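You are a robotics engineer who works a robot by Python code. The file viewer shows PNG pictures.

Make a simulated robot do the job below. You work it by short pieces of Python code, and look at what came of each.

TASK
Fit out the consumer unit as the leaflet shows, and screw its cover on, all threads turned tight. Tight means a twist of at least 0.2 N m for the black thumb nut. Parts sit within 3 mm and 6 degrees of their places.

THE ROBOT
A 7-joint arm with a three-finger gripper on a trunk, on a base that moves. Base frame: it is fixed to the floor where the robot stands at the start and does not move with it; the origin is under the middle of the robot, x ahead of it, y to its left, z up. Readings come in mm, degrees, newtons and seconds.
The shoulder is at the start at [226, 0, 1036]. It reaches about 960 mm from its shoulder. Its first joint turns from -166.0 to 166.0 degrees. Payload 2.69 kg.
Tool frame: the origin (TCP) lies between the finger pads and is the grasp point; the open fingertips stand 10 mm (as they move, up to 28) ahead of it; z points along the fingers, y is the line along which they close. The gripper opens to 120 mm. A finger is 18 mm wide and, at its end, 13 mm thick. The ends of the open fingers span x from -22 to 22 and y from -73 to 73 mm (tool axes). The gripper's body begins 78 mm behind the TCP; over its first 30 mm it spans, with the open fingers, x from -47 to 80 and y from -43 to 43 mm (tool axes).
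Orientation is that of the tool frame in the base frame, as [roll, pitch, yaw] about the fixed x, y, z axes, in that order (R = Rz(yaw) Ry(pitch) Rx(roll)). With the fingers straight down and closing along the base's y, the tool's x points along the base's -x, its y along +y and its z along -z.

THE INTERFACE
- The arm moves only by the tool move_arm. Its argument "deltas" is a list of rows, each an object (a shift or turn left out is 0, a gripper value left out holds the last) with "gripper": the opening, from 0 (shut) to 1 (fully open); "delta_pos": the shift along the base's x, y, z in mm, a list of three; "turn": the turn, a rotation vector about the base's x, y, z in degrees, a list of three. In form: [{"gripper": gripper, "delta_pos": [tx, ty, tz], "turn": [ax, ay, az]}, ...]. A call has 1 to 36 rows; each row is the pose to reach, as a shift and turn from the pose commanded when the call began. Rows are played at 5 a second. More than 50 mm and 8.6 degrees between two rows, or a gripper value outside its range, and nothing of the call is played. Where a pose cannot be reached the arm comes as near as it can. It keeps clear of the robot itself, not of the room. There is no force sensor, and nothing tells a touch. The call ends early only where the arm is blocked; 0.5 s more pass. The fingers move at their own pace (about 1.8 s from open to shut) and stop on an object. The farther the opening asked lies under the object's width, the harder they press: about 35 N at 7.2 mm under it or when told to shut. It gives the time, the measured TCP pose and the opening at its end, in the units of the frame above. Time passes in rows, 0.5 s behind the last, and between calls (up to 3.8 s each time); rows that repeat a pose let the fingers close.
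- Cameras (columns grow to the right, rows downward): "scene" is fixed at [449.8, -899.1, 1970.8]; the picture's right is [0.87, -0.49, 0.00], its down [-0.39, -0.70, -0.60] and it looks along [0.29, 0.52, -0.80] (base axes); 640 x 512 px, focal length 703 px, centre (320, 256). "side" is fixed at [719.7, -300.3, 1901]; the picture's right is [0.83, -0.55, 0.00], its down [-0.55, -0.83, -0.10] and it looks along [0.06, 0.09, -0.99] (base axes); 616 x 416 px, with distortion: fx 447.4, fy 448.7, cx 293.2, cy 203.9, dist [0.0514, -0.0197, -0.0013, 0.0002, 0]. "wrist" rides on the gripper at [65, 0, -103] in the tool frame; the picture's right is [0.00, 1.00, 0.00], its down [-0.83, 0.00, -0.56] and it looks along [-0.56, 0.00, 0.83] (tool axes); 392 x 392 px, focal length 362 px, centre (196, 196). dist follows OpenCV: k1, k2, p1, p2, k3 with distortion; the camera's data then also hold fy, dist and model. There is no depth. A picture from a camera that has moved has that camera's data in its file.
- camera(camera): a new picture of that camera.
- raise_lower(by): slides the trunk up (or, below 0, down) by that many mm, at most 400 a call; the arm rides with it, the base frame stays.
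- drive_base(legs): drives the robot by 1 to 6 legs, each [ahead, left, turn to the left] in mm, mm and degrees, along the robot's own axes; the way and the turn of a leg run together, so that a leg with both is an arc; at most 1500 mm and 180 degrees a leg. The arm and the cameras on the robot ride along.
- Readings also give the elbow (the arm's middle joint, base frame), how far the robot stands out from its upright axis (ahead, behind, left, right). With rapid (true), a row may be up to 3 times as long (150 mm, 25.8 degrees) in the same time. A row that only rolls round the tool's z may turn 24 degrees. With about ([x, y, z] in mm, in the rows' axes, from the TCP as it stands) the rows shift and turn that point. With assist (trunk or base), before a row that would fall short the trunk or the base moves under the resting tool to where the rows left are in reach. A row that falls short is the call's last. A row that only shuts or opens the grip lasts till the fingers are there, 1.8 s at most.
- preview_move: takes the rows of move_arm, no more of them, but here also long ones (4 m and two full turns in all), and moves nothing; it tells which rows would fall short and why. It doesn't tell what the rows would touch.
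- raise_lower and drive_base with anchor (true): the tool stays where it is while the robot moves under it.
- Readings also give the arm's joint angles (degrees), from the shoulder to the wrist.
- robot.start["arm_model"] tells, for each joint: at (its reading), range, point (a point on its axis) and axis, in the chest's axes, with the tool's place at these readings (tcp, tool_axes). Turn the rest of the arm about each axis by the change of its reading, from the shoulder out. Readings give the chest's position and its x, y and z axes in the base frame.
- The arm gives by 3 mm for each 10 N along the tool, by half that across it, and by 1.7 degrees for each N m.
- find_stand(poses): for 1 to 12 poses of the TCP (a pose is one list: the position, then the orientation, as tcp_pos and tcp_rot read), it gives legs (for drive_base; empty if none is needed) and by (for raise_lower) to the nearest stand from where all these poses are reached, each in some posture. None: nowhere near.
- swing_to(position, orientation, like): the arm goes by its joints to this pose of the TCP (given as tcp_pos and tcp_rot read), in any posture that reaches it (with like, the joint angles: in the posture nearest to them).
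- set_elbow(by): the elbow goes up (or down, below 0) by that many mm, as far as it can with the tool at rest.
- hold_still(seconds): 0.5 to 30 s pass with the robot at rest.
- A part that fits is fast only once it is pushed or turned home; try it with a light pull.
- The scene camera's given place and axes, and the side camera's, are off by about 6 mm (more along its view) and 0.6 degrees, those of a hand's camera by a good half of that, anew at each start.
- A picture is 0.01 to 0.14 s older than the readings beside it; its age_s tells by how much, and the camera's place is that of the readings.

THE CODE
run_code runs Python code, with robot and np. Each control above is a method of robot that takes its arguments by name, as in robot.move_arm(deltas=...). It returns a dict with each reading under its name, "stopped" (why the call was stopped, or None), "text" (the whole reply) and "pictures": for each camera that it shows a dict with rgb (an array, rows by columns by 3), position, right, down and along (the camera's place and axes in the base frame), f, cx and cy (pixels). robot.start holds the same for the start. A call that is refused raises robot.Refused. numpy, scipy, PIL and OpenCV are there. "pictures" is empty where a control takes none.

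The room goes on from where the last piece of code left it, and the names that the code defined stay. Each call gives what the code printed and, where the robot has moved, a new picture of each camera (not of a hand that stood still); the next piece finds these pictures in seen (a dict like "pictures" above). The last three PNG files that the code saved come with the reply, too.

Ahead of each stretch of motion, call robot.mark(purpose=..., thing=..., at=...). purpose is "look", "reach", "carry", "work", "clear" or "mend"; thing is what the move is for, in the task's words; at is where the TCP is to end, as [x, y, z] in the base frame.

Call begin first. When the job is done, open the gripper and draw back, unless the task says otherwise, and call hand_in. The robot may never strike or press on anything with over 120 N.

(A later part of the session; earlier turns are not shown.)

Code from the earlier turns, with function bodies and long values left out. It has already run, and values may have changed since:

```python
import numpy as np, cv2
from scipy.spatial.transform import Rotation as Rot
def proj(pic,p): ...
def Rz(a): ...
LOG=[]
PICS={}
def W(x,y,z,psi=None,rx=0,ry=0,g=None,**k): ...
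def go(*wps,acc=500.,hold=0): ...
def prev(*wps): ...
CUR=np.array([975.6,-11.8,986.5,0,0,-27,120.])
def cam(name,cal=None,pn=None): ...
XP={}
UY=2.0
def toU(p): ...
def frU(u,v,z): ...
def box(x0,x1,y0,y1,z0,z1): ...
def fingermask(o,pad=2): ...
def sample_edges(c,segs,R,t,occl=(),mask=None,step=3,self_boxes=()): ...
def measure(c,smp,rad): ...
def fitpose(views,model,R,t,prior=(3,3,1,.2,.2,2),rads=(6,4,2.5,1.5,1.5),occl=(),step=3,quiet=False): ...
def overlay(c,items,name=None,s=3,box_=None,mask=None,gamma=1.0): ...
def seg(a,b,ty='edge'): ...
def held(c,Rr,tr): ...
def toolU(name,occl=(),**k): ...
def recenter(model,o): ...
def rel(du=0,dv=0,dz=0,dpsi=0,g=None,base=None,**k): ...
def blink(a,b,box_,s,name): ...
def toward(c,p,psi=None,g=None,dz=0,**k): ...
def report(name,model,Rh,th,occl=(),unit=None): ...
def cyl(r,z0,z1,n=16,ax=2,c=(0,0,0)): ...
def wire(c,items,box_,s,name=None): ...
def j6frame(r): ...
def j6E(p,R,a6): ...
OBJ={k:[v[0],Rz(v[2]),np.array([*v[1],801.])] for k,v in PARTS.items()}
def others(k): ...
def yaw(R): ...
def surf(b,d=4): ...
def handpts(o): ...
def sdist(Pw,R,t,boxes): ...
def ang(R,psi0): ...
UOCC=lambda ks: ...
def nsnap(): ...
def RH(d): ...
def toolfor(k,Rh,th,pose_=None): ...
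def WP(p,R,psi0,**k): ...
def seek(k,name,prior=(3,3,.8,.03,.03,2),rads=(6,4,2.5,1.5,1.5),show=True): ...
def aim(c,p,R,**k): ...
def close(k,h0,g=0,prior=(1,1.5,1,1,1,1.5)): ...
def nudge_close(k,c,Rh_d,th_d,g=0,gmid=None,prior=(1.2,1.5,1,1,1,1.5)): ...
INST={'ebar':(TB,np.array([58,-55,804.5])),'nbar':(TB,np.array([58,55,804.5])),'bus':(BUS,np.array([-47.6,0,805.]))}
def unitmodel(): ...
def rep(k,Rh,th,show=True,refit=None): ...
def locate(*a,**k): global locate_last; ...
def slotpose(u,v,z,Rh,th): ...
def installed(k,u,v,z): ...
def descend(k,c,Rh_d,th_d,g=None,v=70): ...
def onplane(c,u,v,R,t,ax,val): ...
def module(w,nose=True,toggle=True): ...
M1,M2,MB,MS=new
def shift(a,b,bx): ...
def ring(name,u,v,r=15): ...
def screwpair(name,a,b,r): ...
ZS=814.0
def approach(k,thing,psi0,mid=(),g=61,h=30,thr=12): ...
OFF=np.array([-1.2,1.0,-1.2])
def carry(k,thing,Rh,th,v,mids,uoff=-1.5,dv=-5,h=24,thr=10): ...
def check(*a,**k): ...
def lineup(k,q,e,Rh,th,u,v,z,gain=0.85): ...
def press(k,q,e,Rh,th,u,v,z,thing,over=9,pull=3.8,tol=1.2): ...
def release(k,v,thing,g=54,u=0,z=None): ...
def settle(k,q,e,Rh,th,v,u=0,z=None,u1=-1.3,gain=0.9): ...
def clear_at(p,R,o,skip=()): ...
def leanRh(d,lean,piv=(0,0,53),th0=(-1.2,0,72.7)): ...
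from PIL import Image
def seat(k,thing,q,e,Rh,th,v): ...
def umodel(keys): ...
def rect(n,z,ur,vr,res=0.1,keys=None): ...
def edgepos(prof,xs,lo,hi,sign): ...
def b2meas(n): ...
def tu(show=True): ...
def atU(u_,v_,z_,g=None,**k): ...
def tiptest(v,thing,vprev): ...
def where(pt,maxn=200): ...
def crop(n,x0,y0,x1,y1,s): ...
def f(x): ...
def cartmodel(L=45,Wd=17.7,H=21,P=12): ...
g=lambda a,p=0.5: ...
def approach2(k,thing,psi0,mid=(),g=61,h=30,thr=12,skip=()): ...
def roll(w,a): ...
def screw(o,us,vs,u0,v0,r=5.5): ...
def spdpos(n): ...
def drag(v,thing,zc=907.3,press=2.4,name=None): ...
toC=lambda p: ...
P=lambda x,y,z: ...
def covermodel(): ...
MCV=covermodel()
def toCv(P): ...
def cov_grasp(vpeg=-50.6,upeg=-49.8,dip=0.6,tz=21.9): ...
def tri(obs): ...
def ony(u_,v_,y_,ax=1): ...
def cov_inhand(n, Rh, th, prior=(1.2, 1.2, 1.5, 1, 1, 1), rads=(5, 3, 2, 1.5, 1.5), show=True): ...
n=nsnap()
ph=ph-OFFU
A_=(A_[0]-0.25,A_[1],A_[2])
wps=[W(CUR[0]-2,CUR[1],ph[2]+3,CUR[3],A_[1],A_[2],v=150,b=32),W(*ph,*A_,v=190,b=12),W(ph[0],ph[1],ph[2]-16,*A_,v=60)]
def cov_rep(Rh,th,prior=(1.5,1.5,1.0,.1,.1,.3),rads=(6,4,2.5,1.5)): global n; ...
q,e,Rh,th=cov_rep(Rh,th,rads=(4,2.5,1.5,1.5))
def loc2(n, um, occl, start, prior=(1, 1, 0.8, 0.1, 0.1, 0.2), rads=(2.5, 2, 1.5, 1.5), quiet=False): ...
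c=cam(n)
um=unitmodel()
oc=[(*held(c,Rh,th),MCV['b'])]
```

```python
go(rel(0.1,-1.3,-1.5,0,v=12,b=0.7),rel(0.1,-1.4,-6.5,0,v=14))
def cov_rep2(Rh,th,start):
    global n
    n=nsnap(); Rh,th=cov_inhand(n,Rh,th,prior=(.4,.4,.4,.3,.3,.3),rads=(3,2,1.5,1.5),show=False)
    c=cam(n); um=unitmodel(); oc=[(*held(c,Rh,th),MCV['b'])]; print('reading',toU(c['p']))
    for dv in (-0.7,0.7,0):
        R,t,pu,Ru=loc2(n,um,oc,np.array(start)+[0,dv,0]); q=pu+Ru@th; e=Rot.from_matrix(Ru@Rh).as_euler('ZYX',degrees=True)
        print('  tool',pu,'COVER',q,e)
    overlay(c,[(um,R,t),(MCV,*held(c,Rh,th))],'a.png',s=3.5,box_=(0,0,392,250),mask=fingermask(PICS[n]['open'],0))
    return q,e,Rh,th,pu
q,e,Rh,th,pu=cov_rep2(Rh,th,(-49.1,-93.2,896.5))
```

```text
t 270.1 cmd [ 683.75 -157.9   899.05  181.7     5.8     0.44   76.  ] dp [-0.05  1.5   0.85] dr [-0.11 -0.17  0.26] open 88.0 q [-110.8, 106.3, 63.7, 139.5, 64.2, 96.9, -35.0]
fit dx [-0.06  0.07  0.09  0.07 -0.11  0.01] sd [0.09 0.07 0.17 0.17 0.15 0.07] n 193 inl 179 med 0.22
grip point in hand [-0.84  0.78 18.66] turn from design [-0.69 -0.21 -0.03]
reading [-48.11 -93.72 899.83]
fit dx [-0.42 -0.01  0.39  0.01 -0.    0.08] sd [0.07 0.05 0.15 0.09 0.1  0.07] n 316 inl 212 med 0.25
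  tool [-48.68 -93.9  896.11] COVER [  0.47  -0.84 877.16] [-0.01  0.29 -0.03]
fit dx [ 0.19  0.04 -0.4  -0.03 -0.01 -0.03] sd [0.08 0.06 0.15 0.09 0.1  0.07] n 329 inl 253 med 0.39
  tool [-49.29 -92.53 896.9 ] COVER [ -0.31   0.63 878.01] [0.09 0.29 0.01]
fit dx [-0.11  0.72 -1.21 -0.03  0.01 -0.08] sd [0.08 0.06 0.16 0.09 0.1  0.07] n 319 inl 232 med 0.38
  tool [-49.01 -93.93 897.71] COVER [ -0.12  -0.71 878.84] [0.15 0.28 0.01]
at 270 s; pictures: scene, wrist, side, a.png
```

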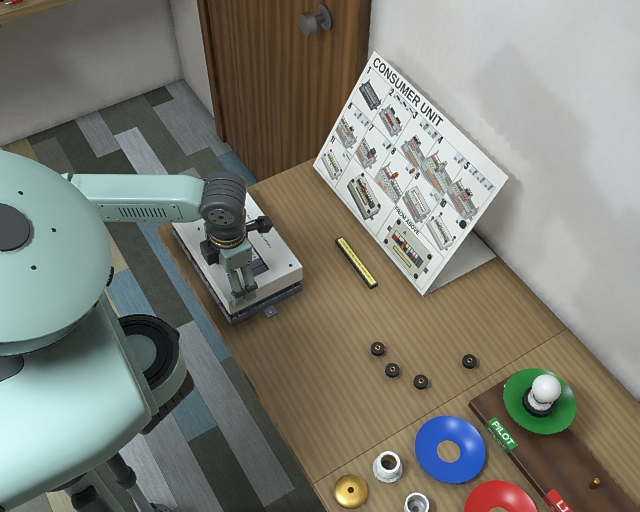

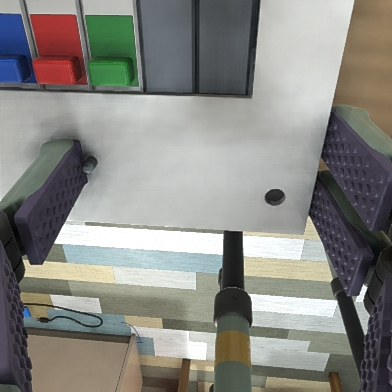

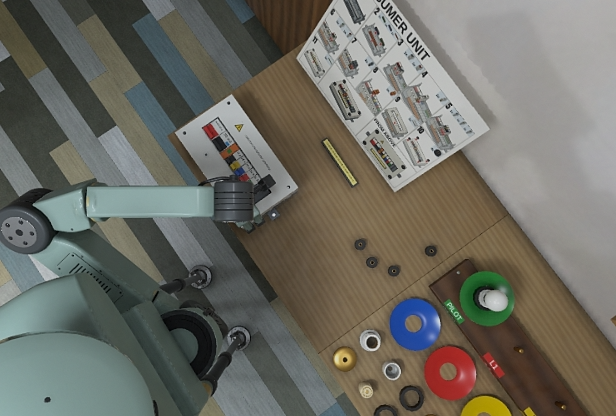

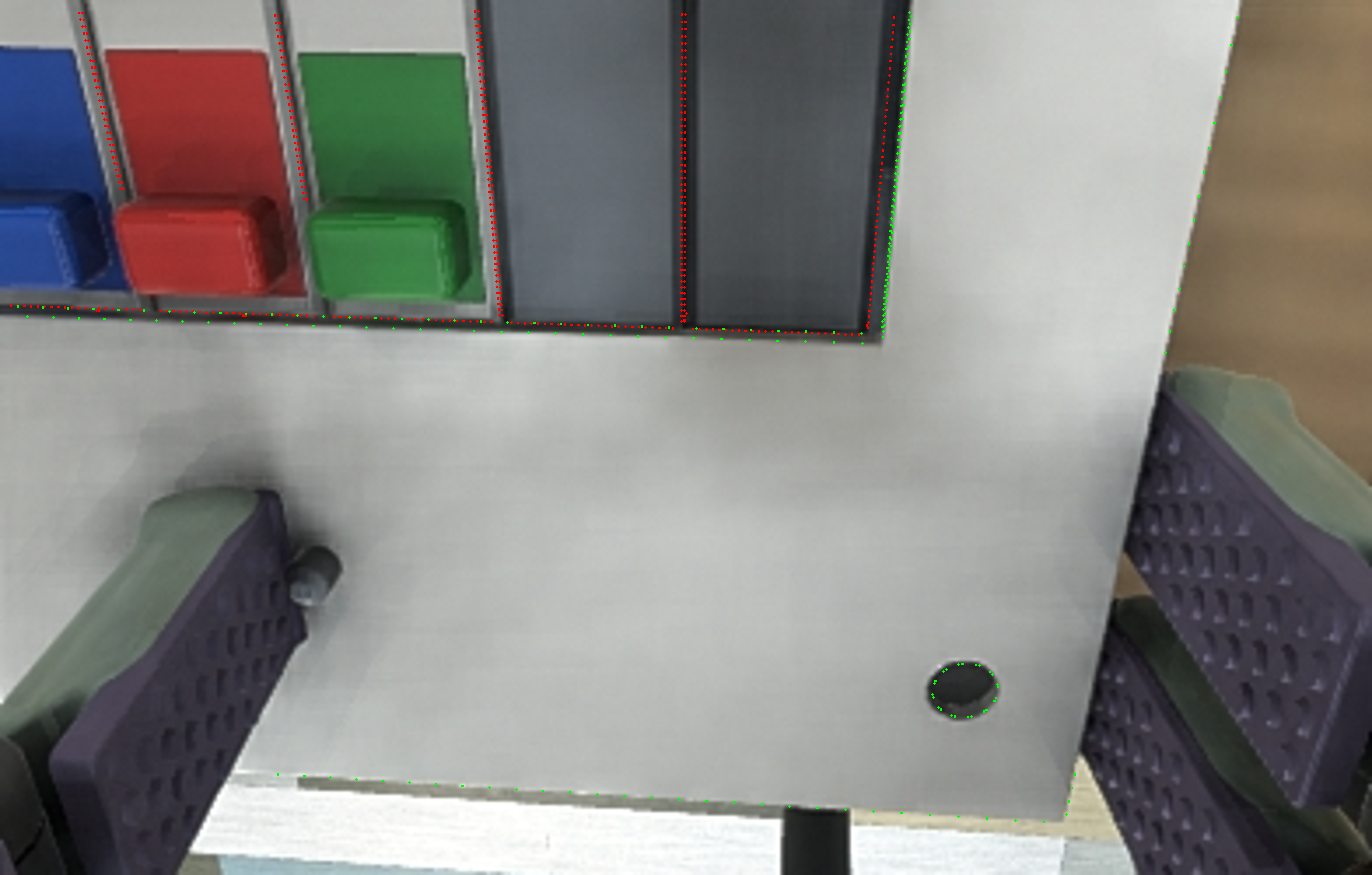

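```python
go(rel(0,0.15,-8,0,v=18))
q,e,Rh,th,pu=cov_rep2(Rh,th,(-49.1,-93.2,889.5))
```

```text
t 271.0 cmd [ 683.74 -157.75  891.05  181.7     5.8     0.44   76.  ] dp [-1.64  1.85  0.55] dr [-0.11 -0.07  0.26] open 88.0 q [-110.7, 105.9, 65.1, 140.3, 65.3, 96.2, -35.5]
fit dx [ 0.2  -0.   -0.03  0.07 -0.28  0.12] sd [0.12 0.07 0.19 0.18 0.16 0.08] n 157 inl 138 med 0.26
grip point in hand [-0.64  0.78 18.63] turn from design [-0.62 -0.5   0.08]
reading [-49.49 -93.61 890.7 ]
fit dx [-0.23  0.44 -0.91 -0.01  0.01  0.03] sd [0.07 0.06 0.14 0.09 0.1  0.08] n 282 inl 189 med 0.26
  tool [-48.88 -94.35 890.41] COVER [  0.3   -1.23 871.24] [0.07 0.69 0.03]
fit dx [ 0.41  0.47  0.87  0.01 -0.01  0.07] sd [0.07 0.06 0.14 0.09 0.1  0.08] n 306 inl 202 med 0.24
  tool [-49.52 -92.96 888.63] COVER [ -0.27   0.11 869.4 ] [0.02 0.71 0.01]
fit dx [ 0.45 -0.22  0.92  0.02 -0.01  0.07] sd [0.07 0.06 0.14 0.09 0.1  0.08] n 309 inl 208 med 0.25
  tool [-49.54 -92.96 888.58] COVER [ -0.3    0.12 869.34] [ 0.03  0.71 -0.  ]
at 271 s; pictures: scene, wrist, side, a.png
```

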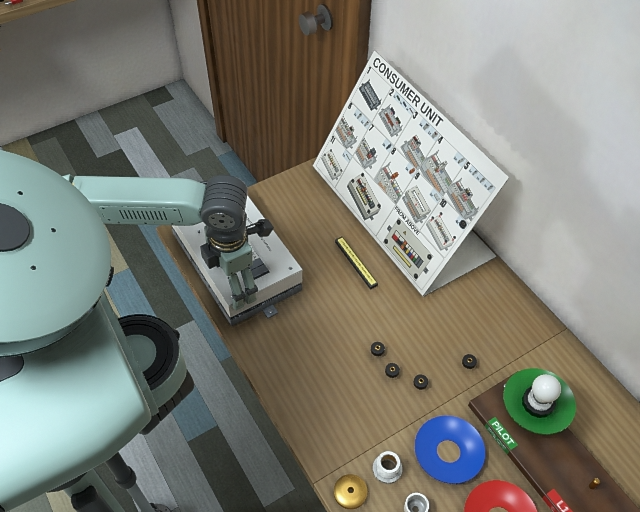

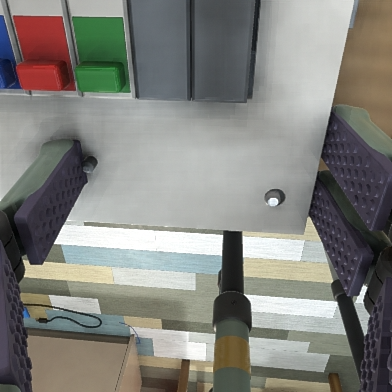

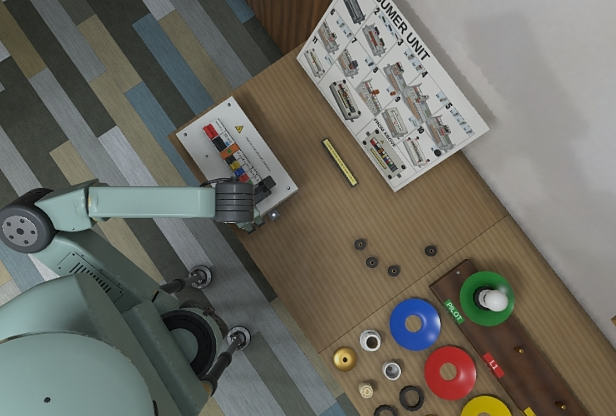

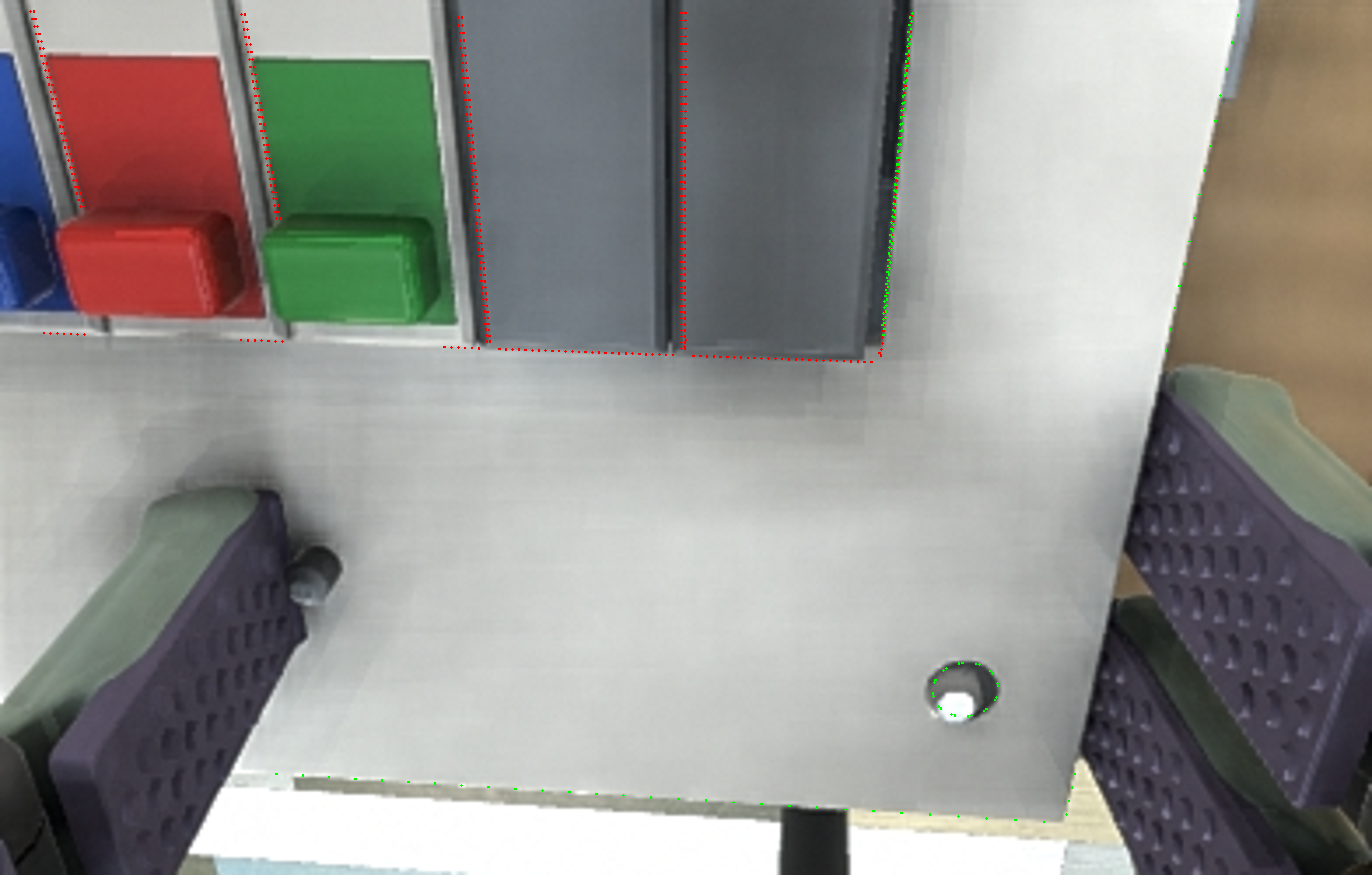

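```python
go(rel(0.1,0.3,-12,0,v=20))
q,e,Rh,th,pu=cov_rep2(Rh,th,(-49.2,-93.5,879.7))
```

```text
t 272.1 cmd [ 683.83 -157.44  879.05  181.7     5.8     0.44   76.  ] dp [-1.13  1.44  1.35] dr [-0.3  -0.38  0.26] open 88.0 q [-110.8, 105.1, 66.8, 141.3, 67.1, 95.2, -35.8]
fit dx [-0.03 -0.01 -0.14 -0.07  0.19 -0.18] sd [0.15 0.08 0.2  0.18 0.19 0.1 ] n 134 inl 119 med 0.21
grip point in hand [-0.68  0.76 18.49] turn from design [-0.69 -0.3  -0.1 ]
reading [-49.07 -93.91 880.17]
fit dx [-0.54  0.14 -0.43  0.02  0.01  0.04] sd [0.07 0.07 0.14 0.09 0.1  0.09] n 273 inl 180 med 0.50
  tool [-48.67 -94.36 880.13] COVER [  0.3   -1.13 861.22] [ 0.25  0.17 -0.17]
fit dx [ 0.26  0.3   1.56  0.03 -0.02  0.1 ] sd [0.08 0.08 0.18 0.1  0.1  0.09] n 257 inl 133 med 0.44
  tool [-49.47 -93.09 878.14] COVER [ -0.41   0.09 859.2 ] [ 0.18  0.19 -0.18]
fit dx [-0.19 -0.01  0.35  0.06 -0.    0.11] sd [0.08 0.07 0.16 0.09 0.1  0.09] n 290 inl 167 med 0.45
  tool [-49.01 -93.5  879.35] COVER [  0.06  -0.33 860.36] [ 0.18  0.18 -0.22]
at 272 s; pictures: scene, wrist, side, a.png
```

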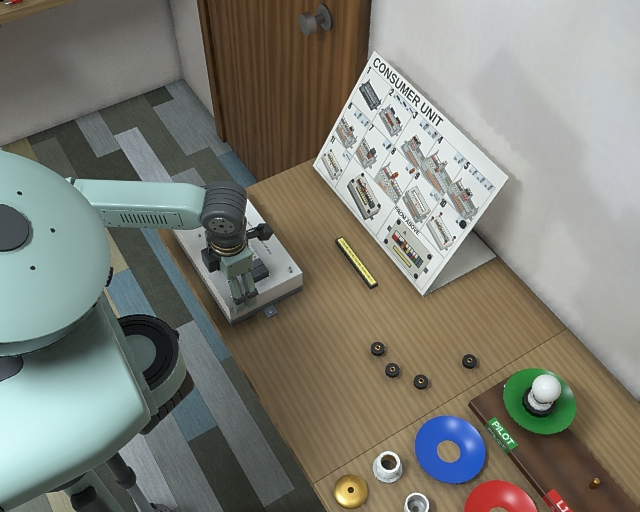

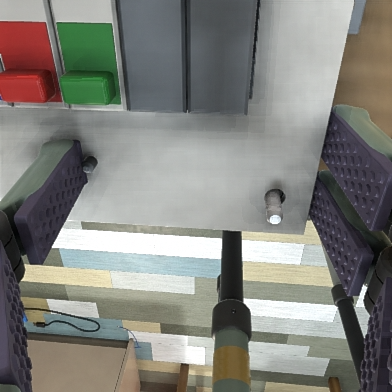

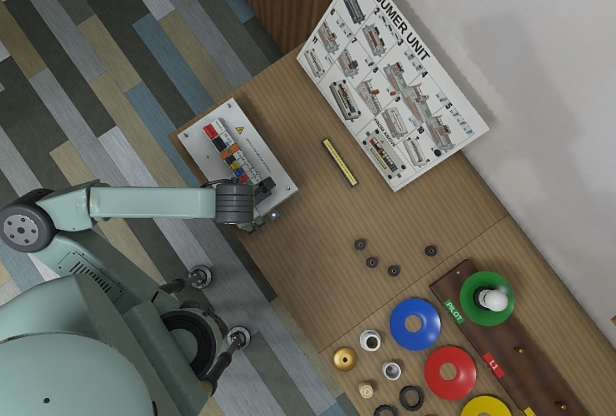

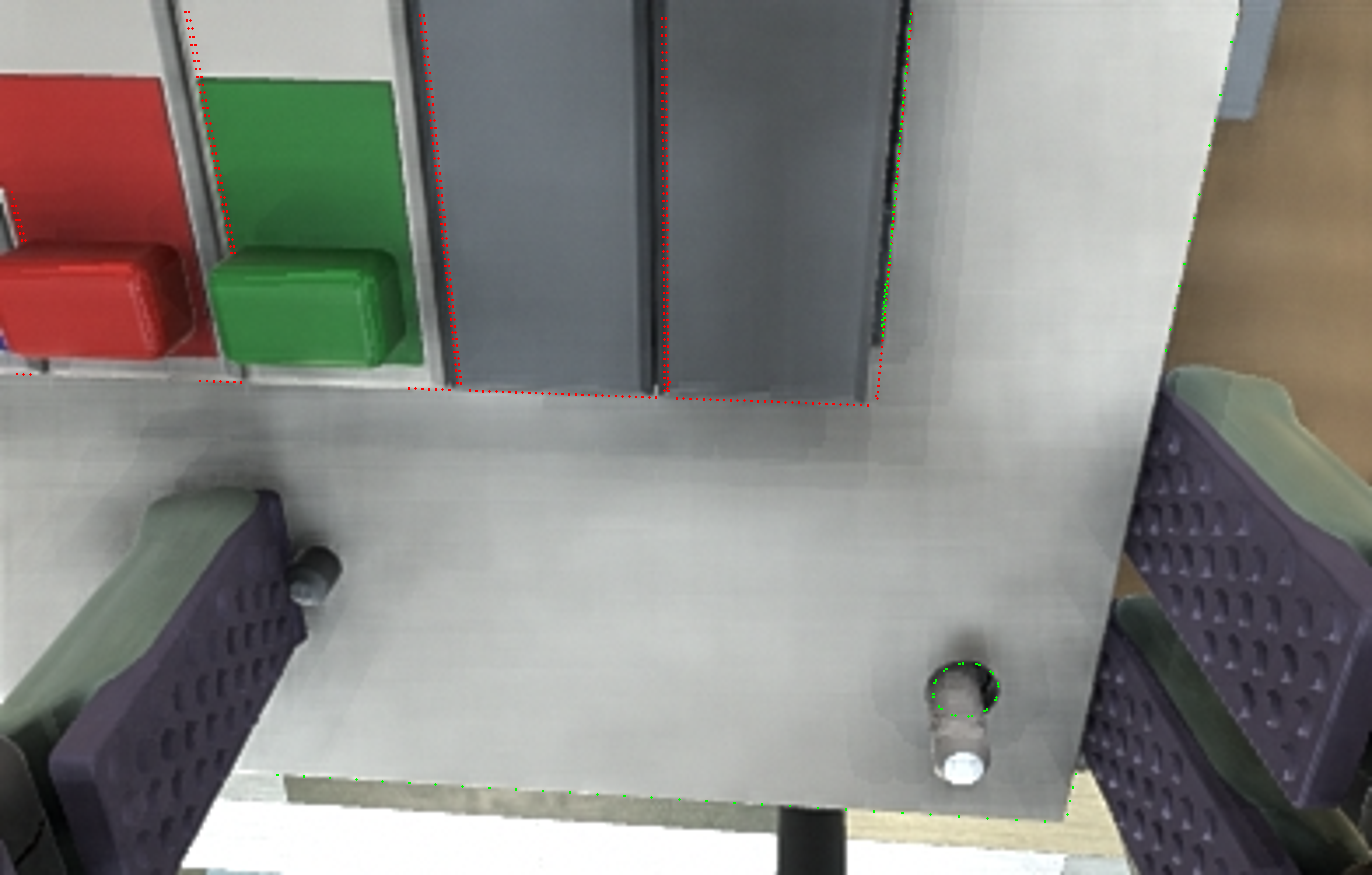

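```python
L=[]
for k,p in PICS.items():
    if k[0] in 'SD': continue
    try:
        c_=cam(k); P=np.array([1090,-200,930.]); d=(P-c_['position'])@c_['along']
        if d>50:
            u_,v_=proj(c_,[P])[0]
            if -50<u_<440 and -50<v_<440: L.append((k,round(d),round(u_),round(v_)))
    except Exception as ex: pass
print(L)
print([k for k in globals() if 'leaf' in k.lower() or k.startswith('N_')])
```

```text
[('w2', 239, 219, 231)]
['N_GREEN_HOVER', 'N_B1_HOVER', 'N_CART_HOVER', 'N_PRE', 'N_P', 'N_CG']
at 272 s; pictures: none, as the robot has not moved
```

```python
Image.fromarray(PICS['w2']['rgb']).resize((1372,1372),Image.LANCZOS).save('a.png')
Image.fromarray(crop('S9',300,40,520,300,5)).save('b.png')
```

```text
at 272 s; pictures: a.png, b.png
```

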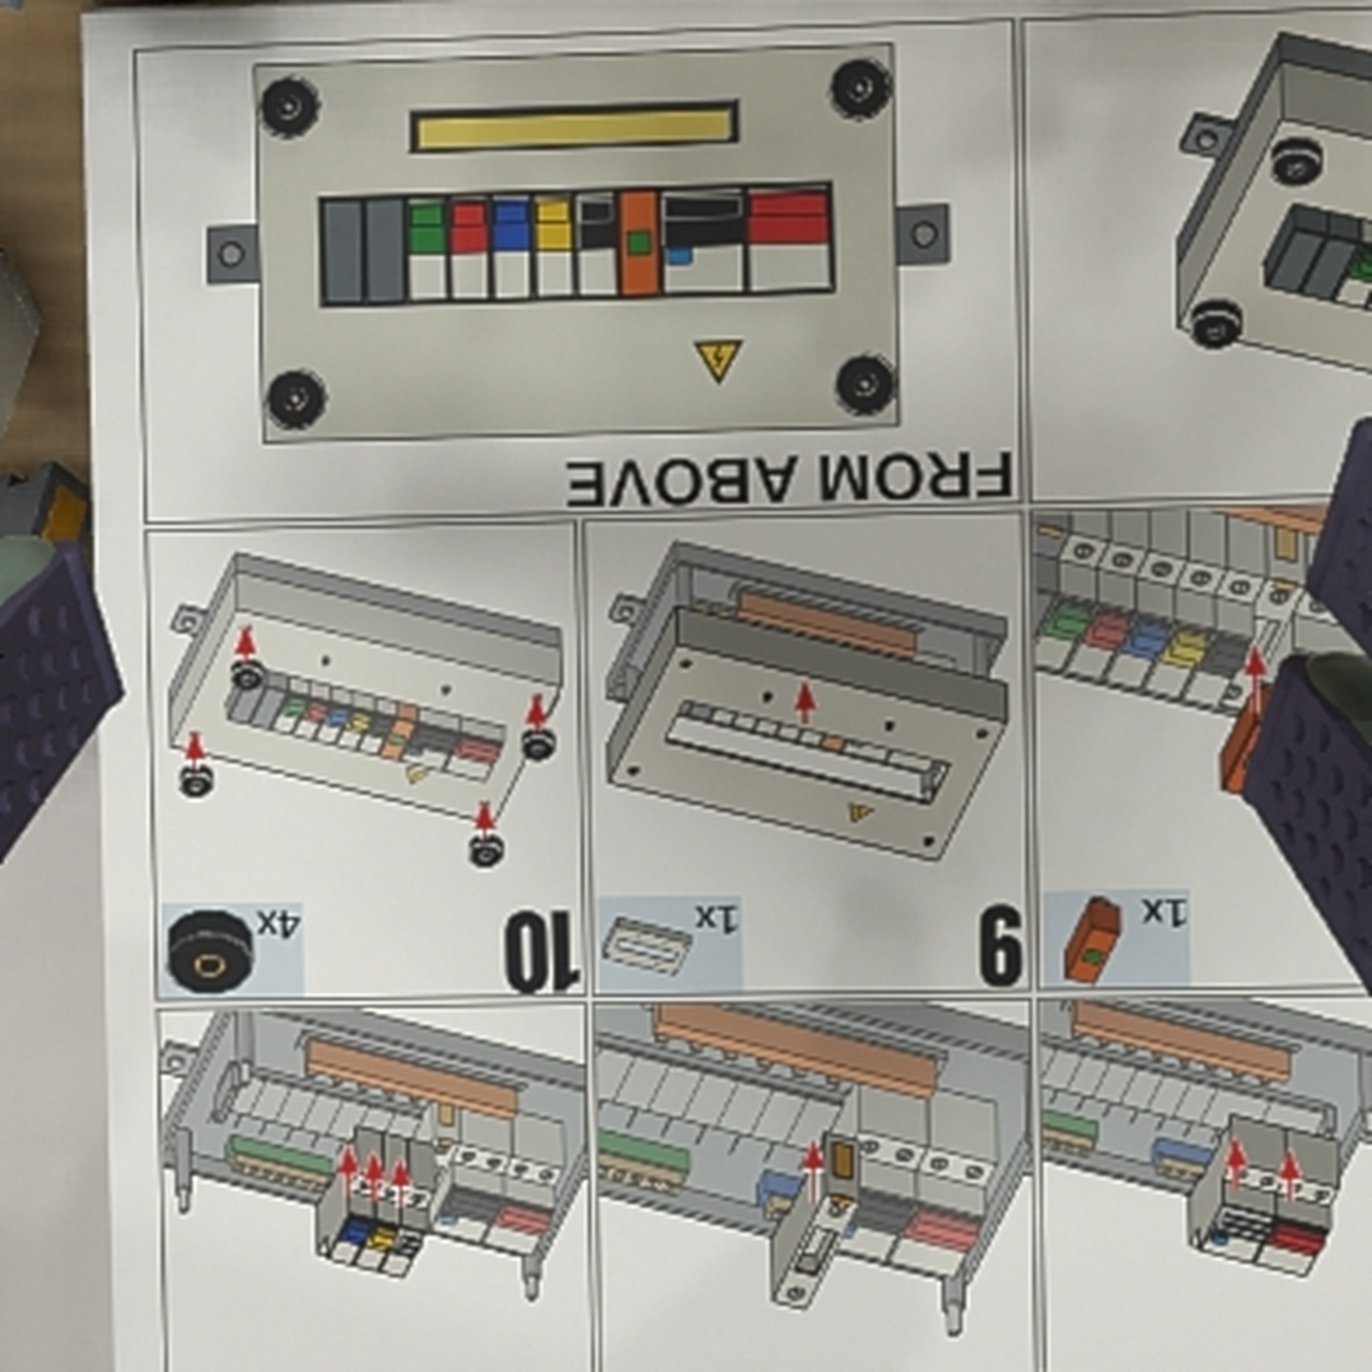

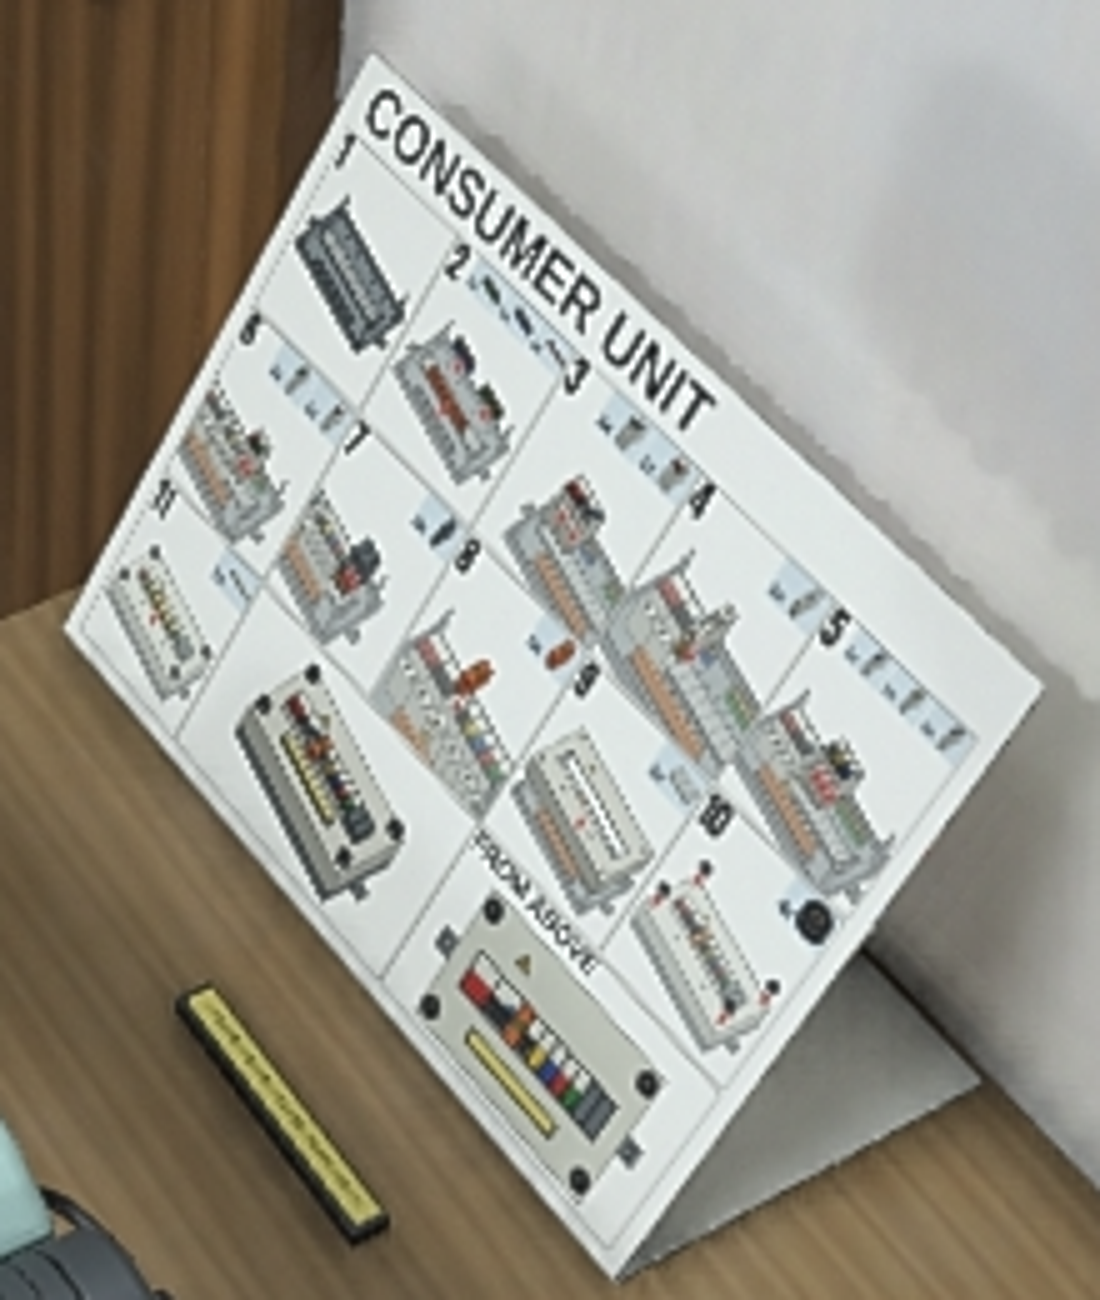

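```python
robot.mark(purpose='work',thing='cover',at=[CUR[0],CUR[1],CUR[2]])
ZN=CUR[2]; N_CV0=n
go(rel(0,0.8,-1.0,0,v=12,b=0.5),rel(0,0.8,-11,0,v=22),hold=2)
q,e,Rh,th,pu=cov_rep2(Rh,th,(-49.2,-93.5,879.0))
```

```text
t 273.2 cmd [ 683.8  -156.64  868.05  181.7     5.8     0.44   76.  ] dp [-1.1   0.64 12.25] dr [-0.3  -0.38  0.26] open 88.0 q [-110.7, 105.1, 67.0, 141.2, 67.2, 95.1, -35.8]
fit dx [ 0.05 -0.02 -0.1  -0.03  0.02 -0.01] sd [0.16 0.09 0.2  0.19 0.19 0.1 ] n 132 inl 118 med 0.22
grip point in hand [-0.62  0.74 18.39] turn from design [-0.72 -0.28 -0.11]
reading [-49.11 -93.89 880.09]
fit dx [-0.26  0.13 -0.42 -0.01  0.    0.08] sd [0.06 0.07 0.14 0.09 0.1  0.09] n 276 inl 165 med 0.27
  tool [-48.95 -94.34 879.42] COVER [  0.13  -1.12 860.67] [ 0.21  0.12 -0.17]
fit dx [ 0.29  0.24  0.98  0.02 -0.01  0.1 ] sd [0.08 0.08 0.18 0.1  0.1  0.09] n 257 inl 142 med 0.31
  tool [-49.5  -93.03 878.02] COVER [ -0.39   0.17 859.21] [ 0.19  0.13 -0.19]
fit dx [-0.17 -0.05 -0.26  0.07  0.    0.1 ] sd [0.07 0.07 0.16 0.09 0.1  0.09] n 296 inl 172 med 0.48
  tool [-49.03 -93.45 879.26] COVER [  0.08  -0.27 860.38] [ 0.2   0.12 -0.25]
at 273 s; pictures: scene, wrist, side, a.png
```

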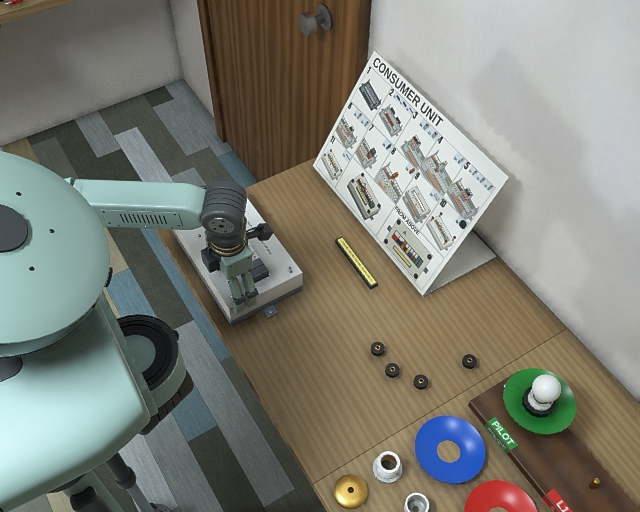

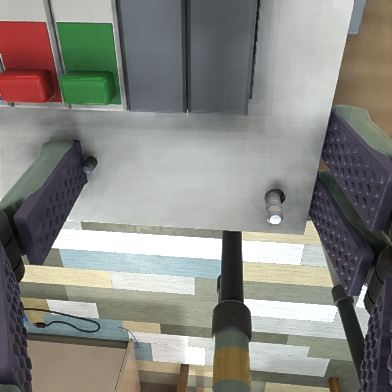

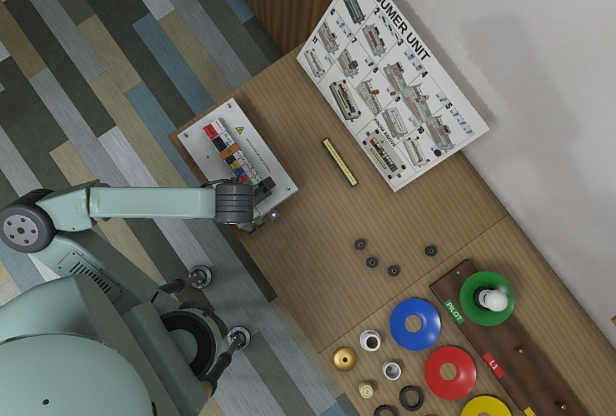

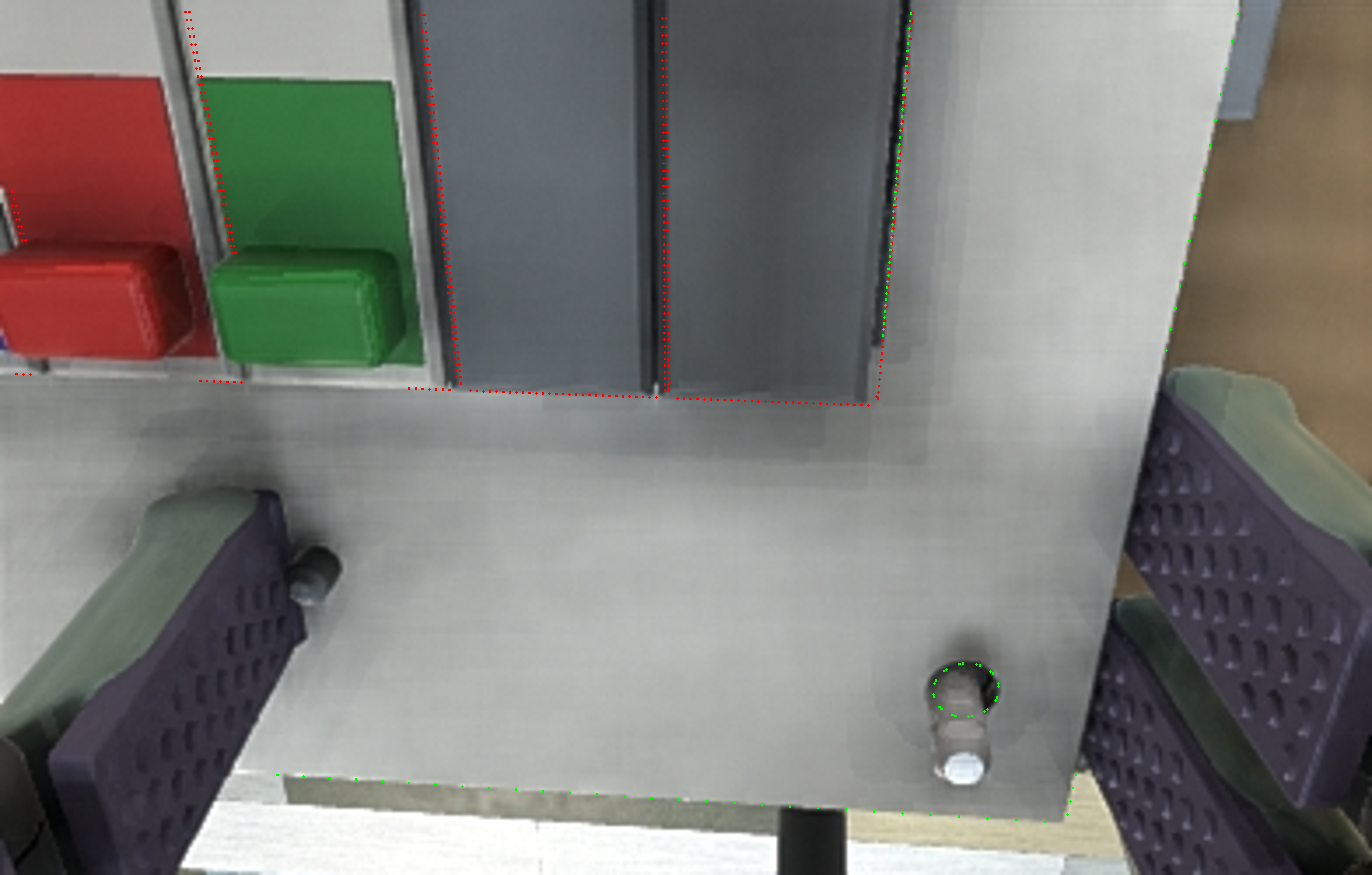

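```python
print(MB['b'],ZS)
print({k:XP[k] for k in XP if 'nut' in k})
L=[]
for k,p in PICS.items():
    if k[0] in 'SD': continue
    try:
        c_=cam(k)
        for j in range(1,5):
            P=np.array([*XP['nut%d'%j][:2],810.]); d=(P-c_['position'])@c_['along']
            if d>50:
                u_,v_=proj(c_,[P])[0]
                if 20<u_<372 and 20<v_<372 and not fingermask(p['open'])[int(v_),int(u_)]:
                    dv=P-c_['position']; L.append((round(d),k,j,round(u_),round(v_),round(np.degrees(np.arctan2(np.hypot(*dv[:2]),-dv[2])))))
    except Exception as ex: pass
L.sort(); print(L)
tiles=[]
for d,k,j,u_,v_,a_ in L[:12]:
    h=int(22*362/d); im=Image.fromarray(PICS[k]['rgb']).crop((u_-h,v_-h,u_+h,v_+h)).resize((330,330),Image.BICUBIC)
    tiles.append((255*(np.array(im)/255.)**0.6).astype(np.uint8))
while len(tiles)%4: tiles.append(tiles[0]*0)
Image.fromarray(np.concatenate([np.concatenate(tiles[i:i+4],1) for i in range(0,len(tiles),4)],0)).save('a.png')
```

```text
[array([[-40.  ,  -8.85,   5.  ],
       [ 40.  ,   8.85,  42.4 ]]), array([[17.85, -8.85,  0.  ],
       [40.  ,  8.85,  5.  ]]), array([[-25.3 ,  -8.85,   0.  ],
       [-17.85,   8.85,   5.  ]]), array([[-40.  ,  -8.85,   0.  ],
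       [-34.8 ,   8.85,   5.  ]]), array([[-22.5 ,  -8.85,  42.4 ],
       [ 22.5 ,   8.85,  63.4 ]])] 814.0
{'nut1': array([ 868.6 , -383.79,  814.49]), 'nut2': array([ 867.92, -435.2 ,  814.49]), 'nut3': array([ 900.26, -480.66,  814.49]), 'nut4': array([1002.7 , -490.66,  814.49]), 'nuticon': array([1097.83, -302.92,  954.71])}
[(153, 'w123', 2, 348, 124, 31), (179, 'w69', 1, 368, 138, 35), (179, 'w70', 1, 369, 139, 35), (206, 'w68', 1, 345, 116, 30)]
at 273 s; pictures: a.png
```

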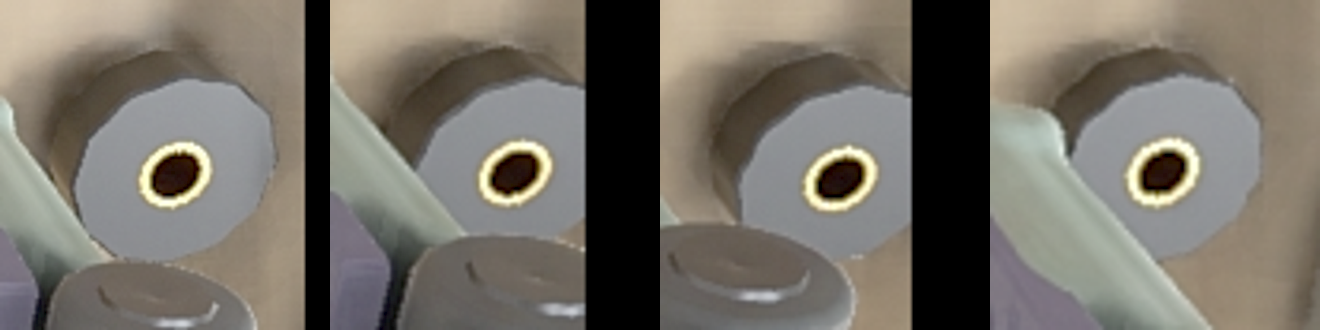

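```python
NP=dict(R=13.2,H=12.5,ro=4.8,ri=3.3)
def nutmodel(camloc=None,P=None,bottom=True):
    P=P or NP; E=[]; a=np.radians(np.arange(13)*30.); V=np.c_[P['R']*np.cos(a),P['R']*np.sin(a),0*a]
    for k in range(12):
        E.append(seg(V[k],V[k+1]))
    for r_ in (P['ro'],P['ri']):
        b=np.radians(np.arange(11)*36.); Q=np.c_[np.cos(b),np.sin(b),0*b]*r_*1.033
        E+=[seg(Q[k],Q[k+1]) for k in range(10)]
    if camloc is not None and bottom:
        dz=np.array([0,0,-P['H']]); vis=[((camloc-(V[k]+V[k+1])/2)@(V[k]+V[k+1]))>0 for k in range(12)]
        for k in range(12):
            if vis[k]: E.append(seg(V[k]+dz,V[k+1]+dz))
            if vis[k]!=vis[k-1]: E.append(seg(V[k],V[k]+dz))
    return {'e':E,'b':[]}
MNB=[box(-12.8,12.8,-5,5,-12.5,0),box(-5,5,-12.8,12.8,-12.5,0),box(-9.6,9.6,-9.6,9.6,-12.5,0)]
def nutfit(c,mask,R,t,prior=(2,2,1,.1,.1,8),rads=(6,4,2.5,1.5,1.5),scan=True,bottom=True,quiet=False):
    best=None
    for a0 in ((0,10,20) if scan else (0,)):
        R1=R@Rz(a0); m=nutmodel(R1.T@(c['position']-t),bottom=bottom)
        R2,t2=fitpose([(c,mask)],m,R1,t,prior,rads,step=2,quiet=True)
        m=nutmodel(R2.T@(c['position']-t2),bottom=bottom)
        sm=sample_edges(c,m['e'],R2,t2,(),mask,2); ms=measure(c,sm,1.5)
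        r_=np.array([abs((proj(c,[R2@q[1]+t2])[0]-q[2])@q[3]) for q in ms]); sc=np.exp(-(r_/0.5)**2).sum()/len(sm)
        if best is None or sc>best[0]: best=(sc,R2,t2,m)
    if not quiet: print('nut fit score %.2f'%best[0],best[2])
    return best[1],best[2],best[3]
ims=[]
for k,j in (('w123',2),('w68',1),('w70',1)):
    c_=cam(k); m_=fingermask(PICS[k]['open']); R_,t_,mm=nutfit(c_,m_,np.eye(3),XP['nut%d'%j]); print(yaw(R_))
    u_,v_=proj(c_,[t_])[0]; u_=int(u_); v_=int(v_)
    ims.append(np.array(overlay(c_,[(mm,R_,t_)],s=5,box_=(u_-48,v_-52,u_+48,v_+44),mask=m_,gamma=.6)))
Image.fromarray(np.concatenate(ims,1)).save('a.png')
```

```text
nut fit score 0.52 [ 867.45 -434.7   812.52]
0.19331760696304498
nut fit score 0.55 [ 869.36 -383.84  813.85]
-0.6830329943935415
nut fit score 0.55 [ 867.79 -383.03  813.22]
1.8162880114138136
at 273 s; pictures: a.png
```

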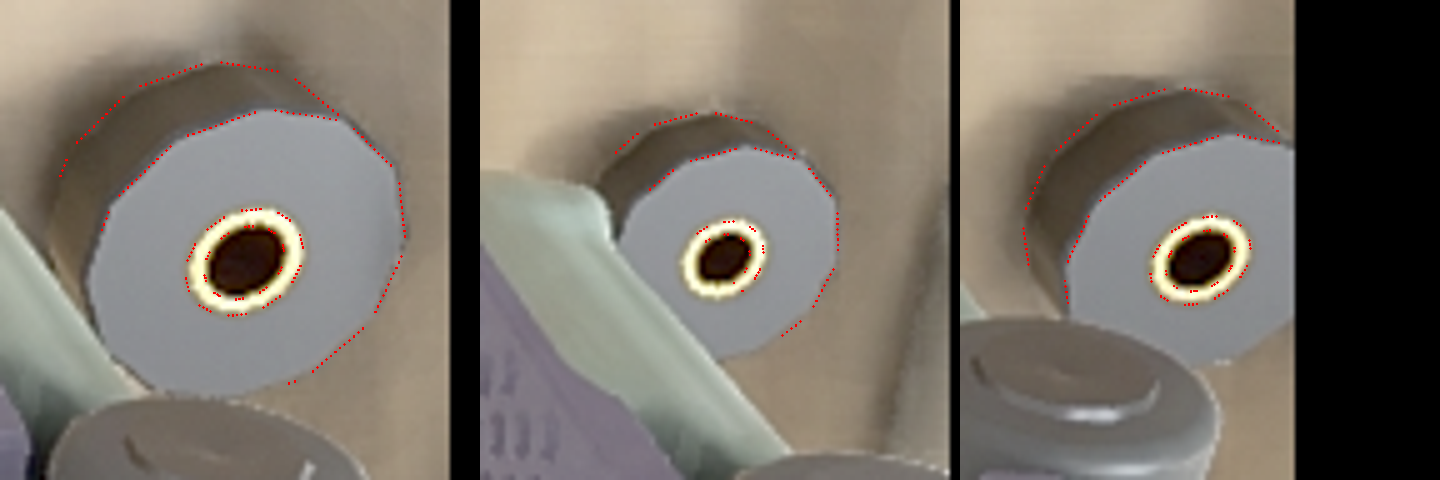

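```python
STUD={'FR':(61.9,-121.05),'NL':(-61.9,121.05),'NR':(-61.9,-121.05),'FL':(61.9,121.05)}
def cnear(P,r=70):
    out=[(round(float(np.linalg.norm(l[0][:2]-P[:2]))),i,round(l[4][6]+l[0][3]),round(l[0][2]),round(l[4][0])) for i,l in enumerate(LOG) if np.linalg.norm(l[0][:2]-P[:2])<r]
    return sorted(out)[:6]
for k,s_ in STUD.items(): print(k,frU(*s_,860),cnear(frU(*s_,860),90))
for j in range(1,5): print(j,cnear(XP['nut%d'%j],130))
print(len(LOG))
```

```text
FR [ 793.89 -179.32  860.  ] [(64, 117, 147, 917, -103), (64, 118, 148, 902, -103), (64, 119, 147, 901, -103), (64, 120, 147, 881, -103), (64, 121, 147, 894, -104), (64, 122, 147, 878, -103)]
NL [661.71  58.32 860.  ] [(71, 33, 180, 911, -112), (71, 35, 180, 885, -111), (71, 36, 180, 879, -111), (71, 37, 180, 892, -112), (71, 38, 180, 889, -112), (72, 34, 180, 899, -111)]
NR [ 670.16 -183.64  860.  ] [(29, 185, 147, 899, -111), (29, 186, 146, 891, -111), (30, 183, 148, 942, -111), (30, 184, 147, 906, -111), (30, 187, 146, 879, -111), (30, 188, 146, 868, -111)]
FL [785.44  62.64 860.  ] [(67, 25, 171, 855, -101), (68, 34, 180, 899, -111), (69, 26, 171, 852, -101), (69, 27, 171, 839, -101), (69, 28, 171, 849, -101), (69, 29, 171, 846, -101)]
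1 [(82, 68, 129, 875, -63), (82, 131, 117, 882, -43), (82, 132, 116, 852, -43), (83, 66, 129, 905, -63), (83, 67, 129, 875, -63), (83, 133, 116, 854, -43)]
2 [(63, 132, 116, 852, -43), (64, 131, 117, 882, -43), (64, 133, 116, 854, -43), (92, 76, 124, 873, -46), (93, 74, 124, 905, -46), (93, 75, 123, 873, -46)]
3 [(53, 132, 116, 852, -43), (53, 133, 116, 854, -43), (54, 131, 117, 882, -43), (97, 76, 124, 873, -46), (98, 74, 124, 905, -46), (98, 75, 123, 873, -46)]
4 [(74, 91, 136, 876, -23), (74, 92, 136, 876, -23), (75, 90, 137, 905, -22), (89, 131, 117, 882, -43), (89, 133, 116, 854, -43), (90, 132, 116, 852, -43)]
189
at 273 s; pictures: none, as the robot has not moved
```

```python
INST['cover']=(MCV,np.array([0.0,-0.8,860.6])); OBJ['cover']=[MCV,Rz(UY),frU(0,-0.8,860.6)]
for j in range(1,5):
    OBJ['nut%d'%j]=[{'e':nutmodel()['e'],'b':MNB},np.eye(3),np.array([*XP['nut%d'%j][:2],813.4])]
robot.mark(purpose='clear',thing='cover',at=[CUR[0],CUR[1],CUR[2]+48])
go(rel(0,-0.6,11.5,v=35),rel(0,-0.6,12,g=97,v=3))
P1=OBJ['nut1'][2]; hov=np.array([P1[0],P1[1],813.4+18.5+24])-OFF
wps=[W(CUR[0],CUR[1],CUR[2]+42,CUR[3],CUR[4],CUR[5],g=97,v=120,b=16),W(hov[0],hov[1],hov[2]+35,268,0,0,g=42,b=25),W(*hov,270,0,0,v=90)]
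check(*wps,skip=('table',),thr=20); prev(*wps)
```

```text
t 274.2 cmd [ 683.82 -157.24  880.05  181.7     5.8     0.44   97.  ] dp [-0.62  1.54 -1.05] dr [-0.02  0.03  0.26] open 96.3 q [-110.5, 105.4, 67.0, 141.0, 67.1, 95.3, -35.8]
clearance {'unit': (15.4, [684.0, -157.0, 880.0]), 'green': (13.5, [684.0, -157.0, 880.0]), 'yellow': (18.2, [684.0, -157.0, 880.0]), 'blue': (11.0, [684.0, -157.0, 880.0]), 'red': (10.0, [684.0, -157.0, 880.0]), 'blank1': (17.1, [740.0, -226.0, 913.0]), 'cover': (3.2, [684.0, -157.0, 880.0]), 'nut1': (17.8, [870.0, -385.0, 857.0])}
15 rows; every row is in reach
at 274 s; pictures: scene, wrist, side
```

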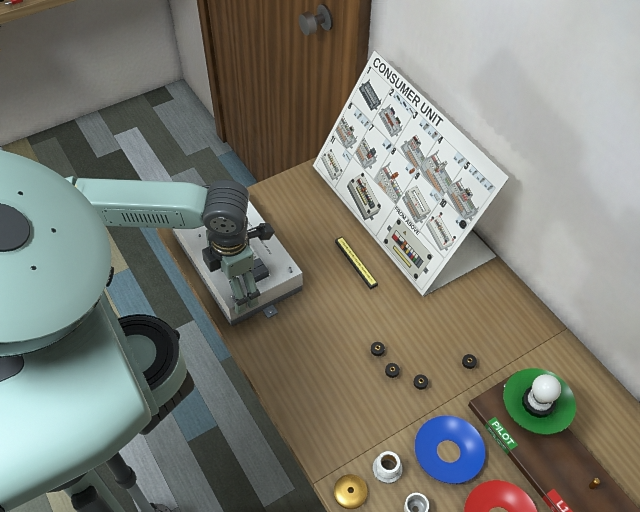

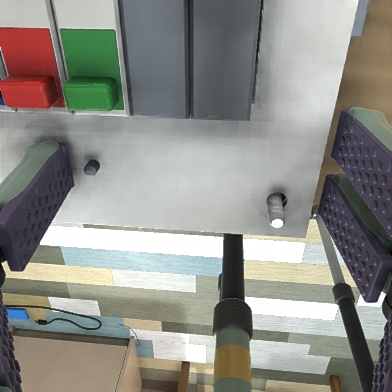

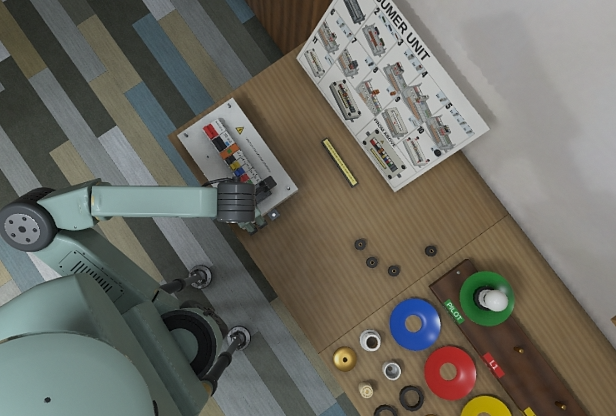

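```python
N_CVREL=nsnap()
robot.mark(purpose='reach',thing='black thumb nut',at=[float(P1[0]),float(P1[1]),832.0])
go(*wps)
def nut_seek(k,show=True,prior=(2.5,2.5,1,.05,.05,8)):
    global n
    n=nsnap(); c=cam(n); m_=fingermask(PICS[n]['open']); t0=OBJ[k][2].copy(); t0[2]=801+NP['H']
    R_,t_,mm=nutfit(c,m_,OBJ[k][1],t0,prior=prior,rads=(7,5,3,2,1.5)); OBJ[k][1]=R_; OBJ[k][2]=t_
    print('yaw',yaw(R_),'in tool',c['R'].T@(t_-c['p']))
    u_,v_=proj(c,[t_])[0].astype(int)
    if show: overlay(c,[(mm,R_,t_)],'a.png',s=7,box_=(u_-70,v_-70,u_+70,v_+70),mask=m_,gamma=.7)
    return c
c=nut_seek('nut1')
```

```text
t 277.9 cmd [ 869.8  -384.79  857.1   270.      0.      0.     42.  ] dp [-1.6   1.89 -1.1 ] dr [0.2 0.1 0.2] open 42.4 q [-56.2, 111.1, 83.8, 118.8, 68.6, 85.3, -153.0]
nut fit score 0.62 [ 868.34 -386.05  811.86]
yaw -0.5059883235890257 in tool [-4.02  0.25 44.67]
at 278 s; pictures: scene, wrist, side, a.png
```

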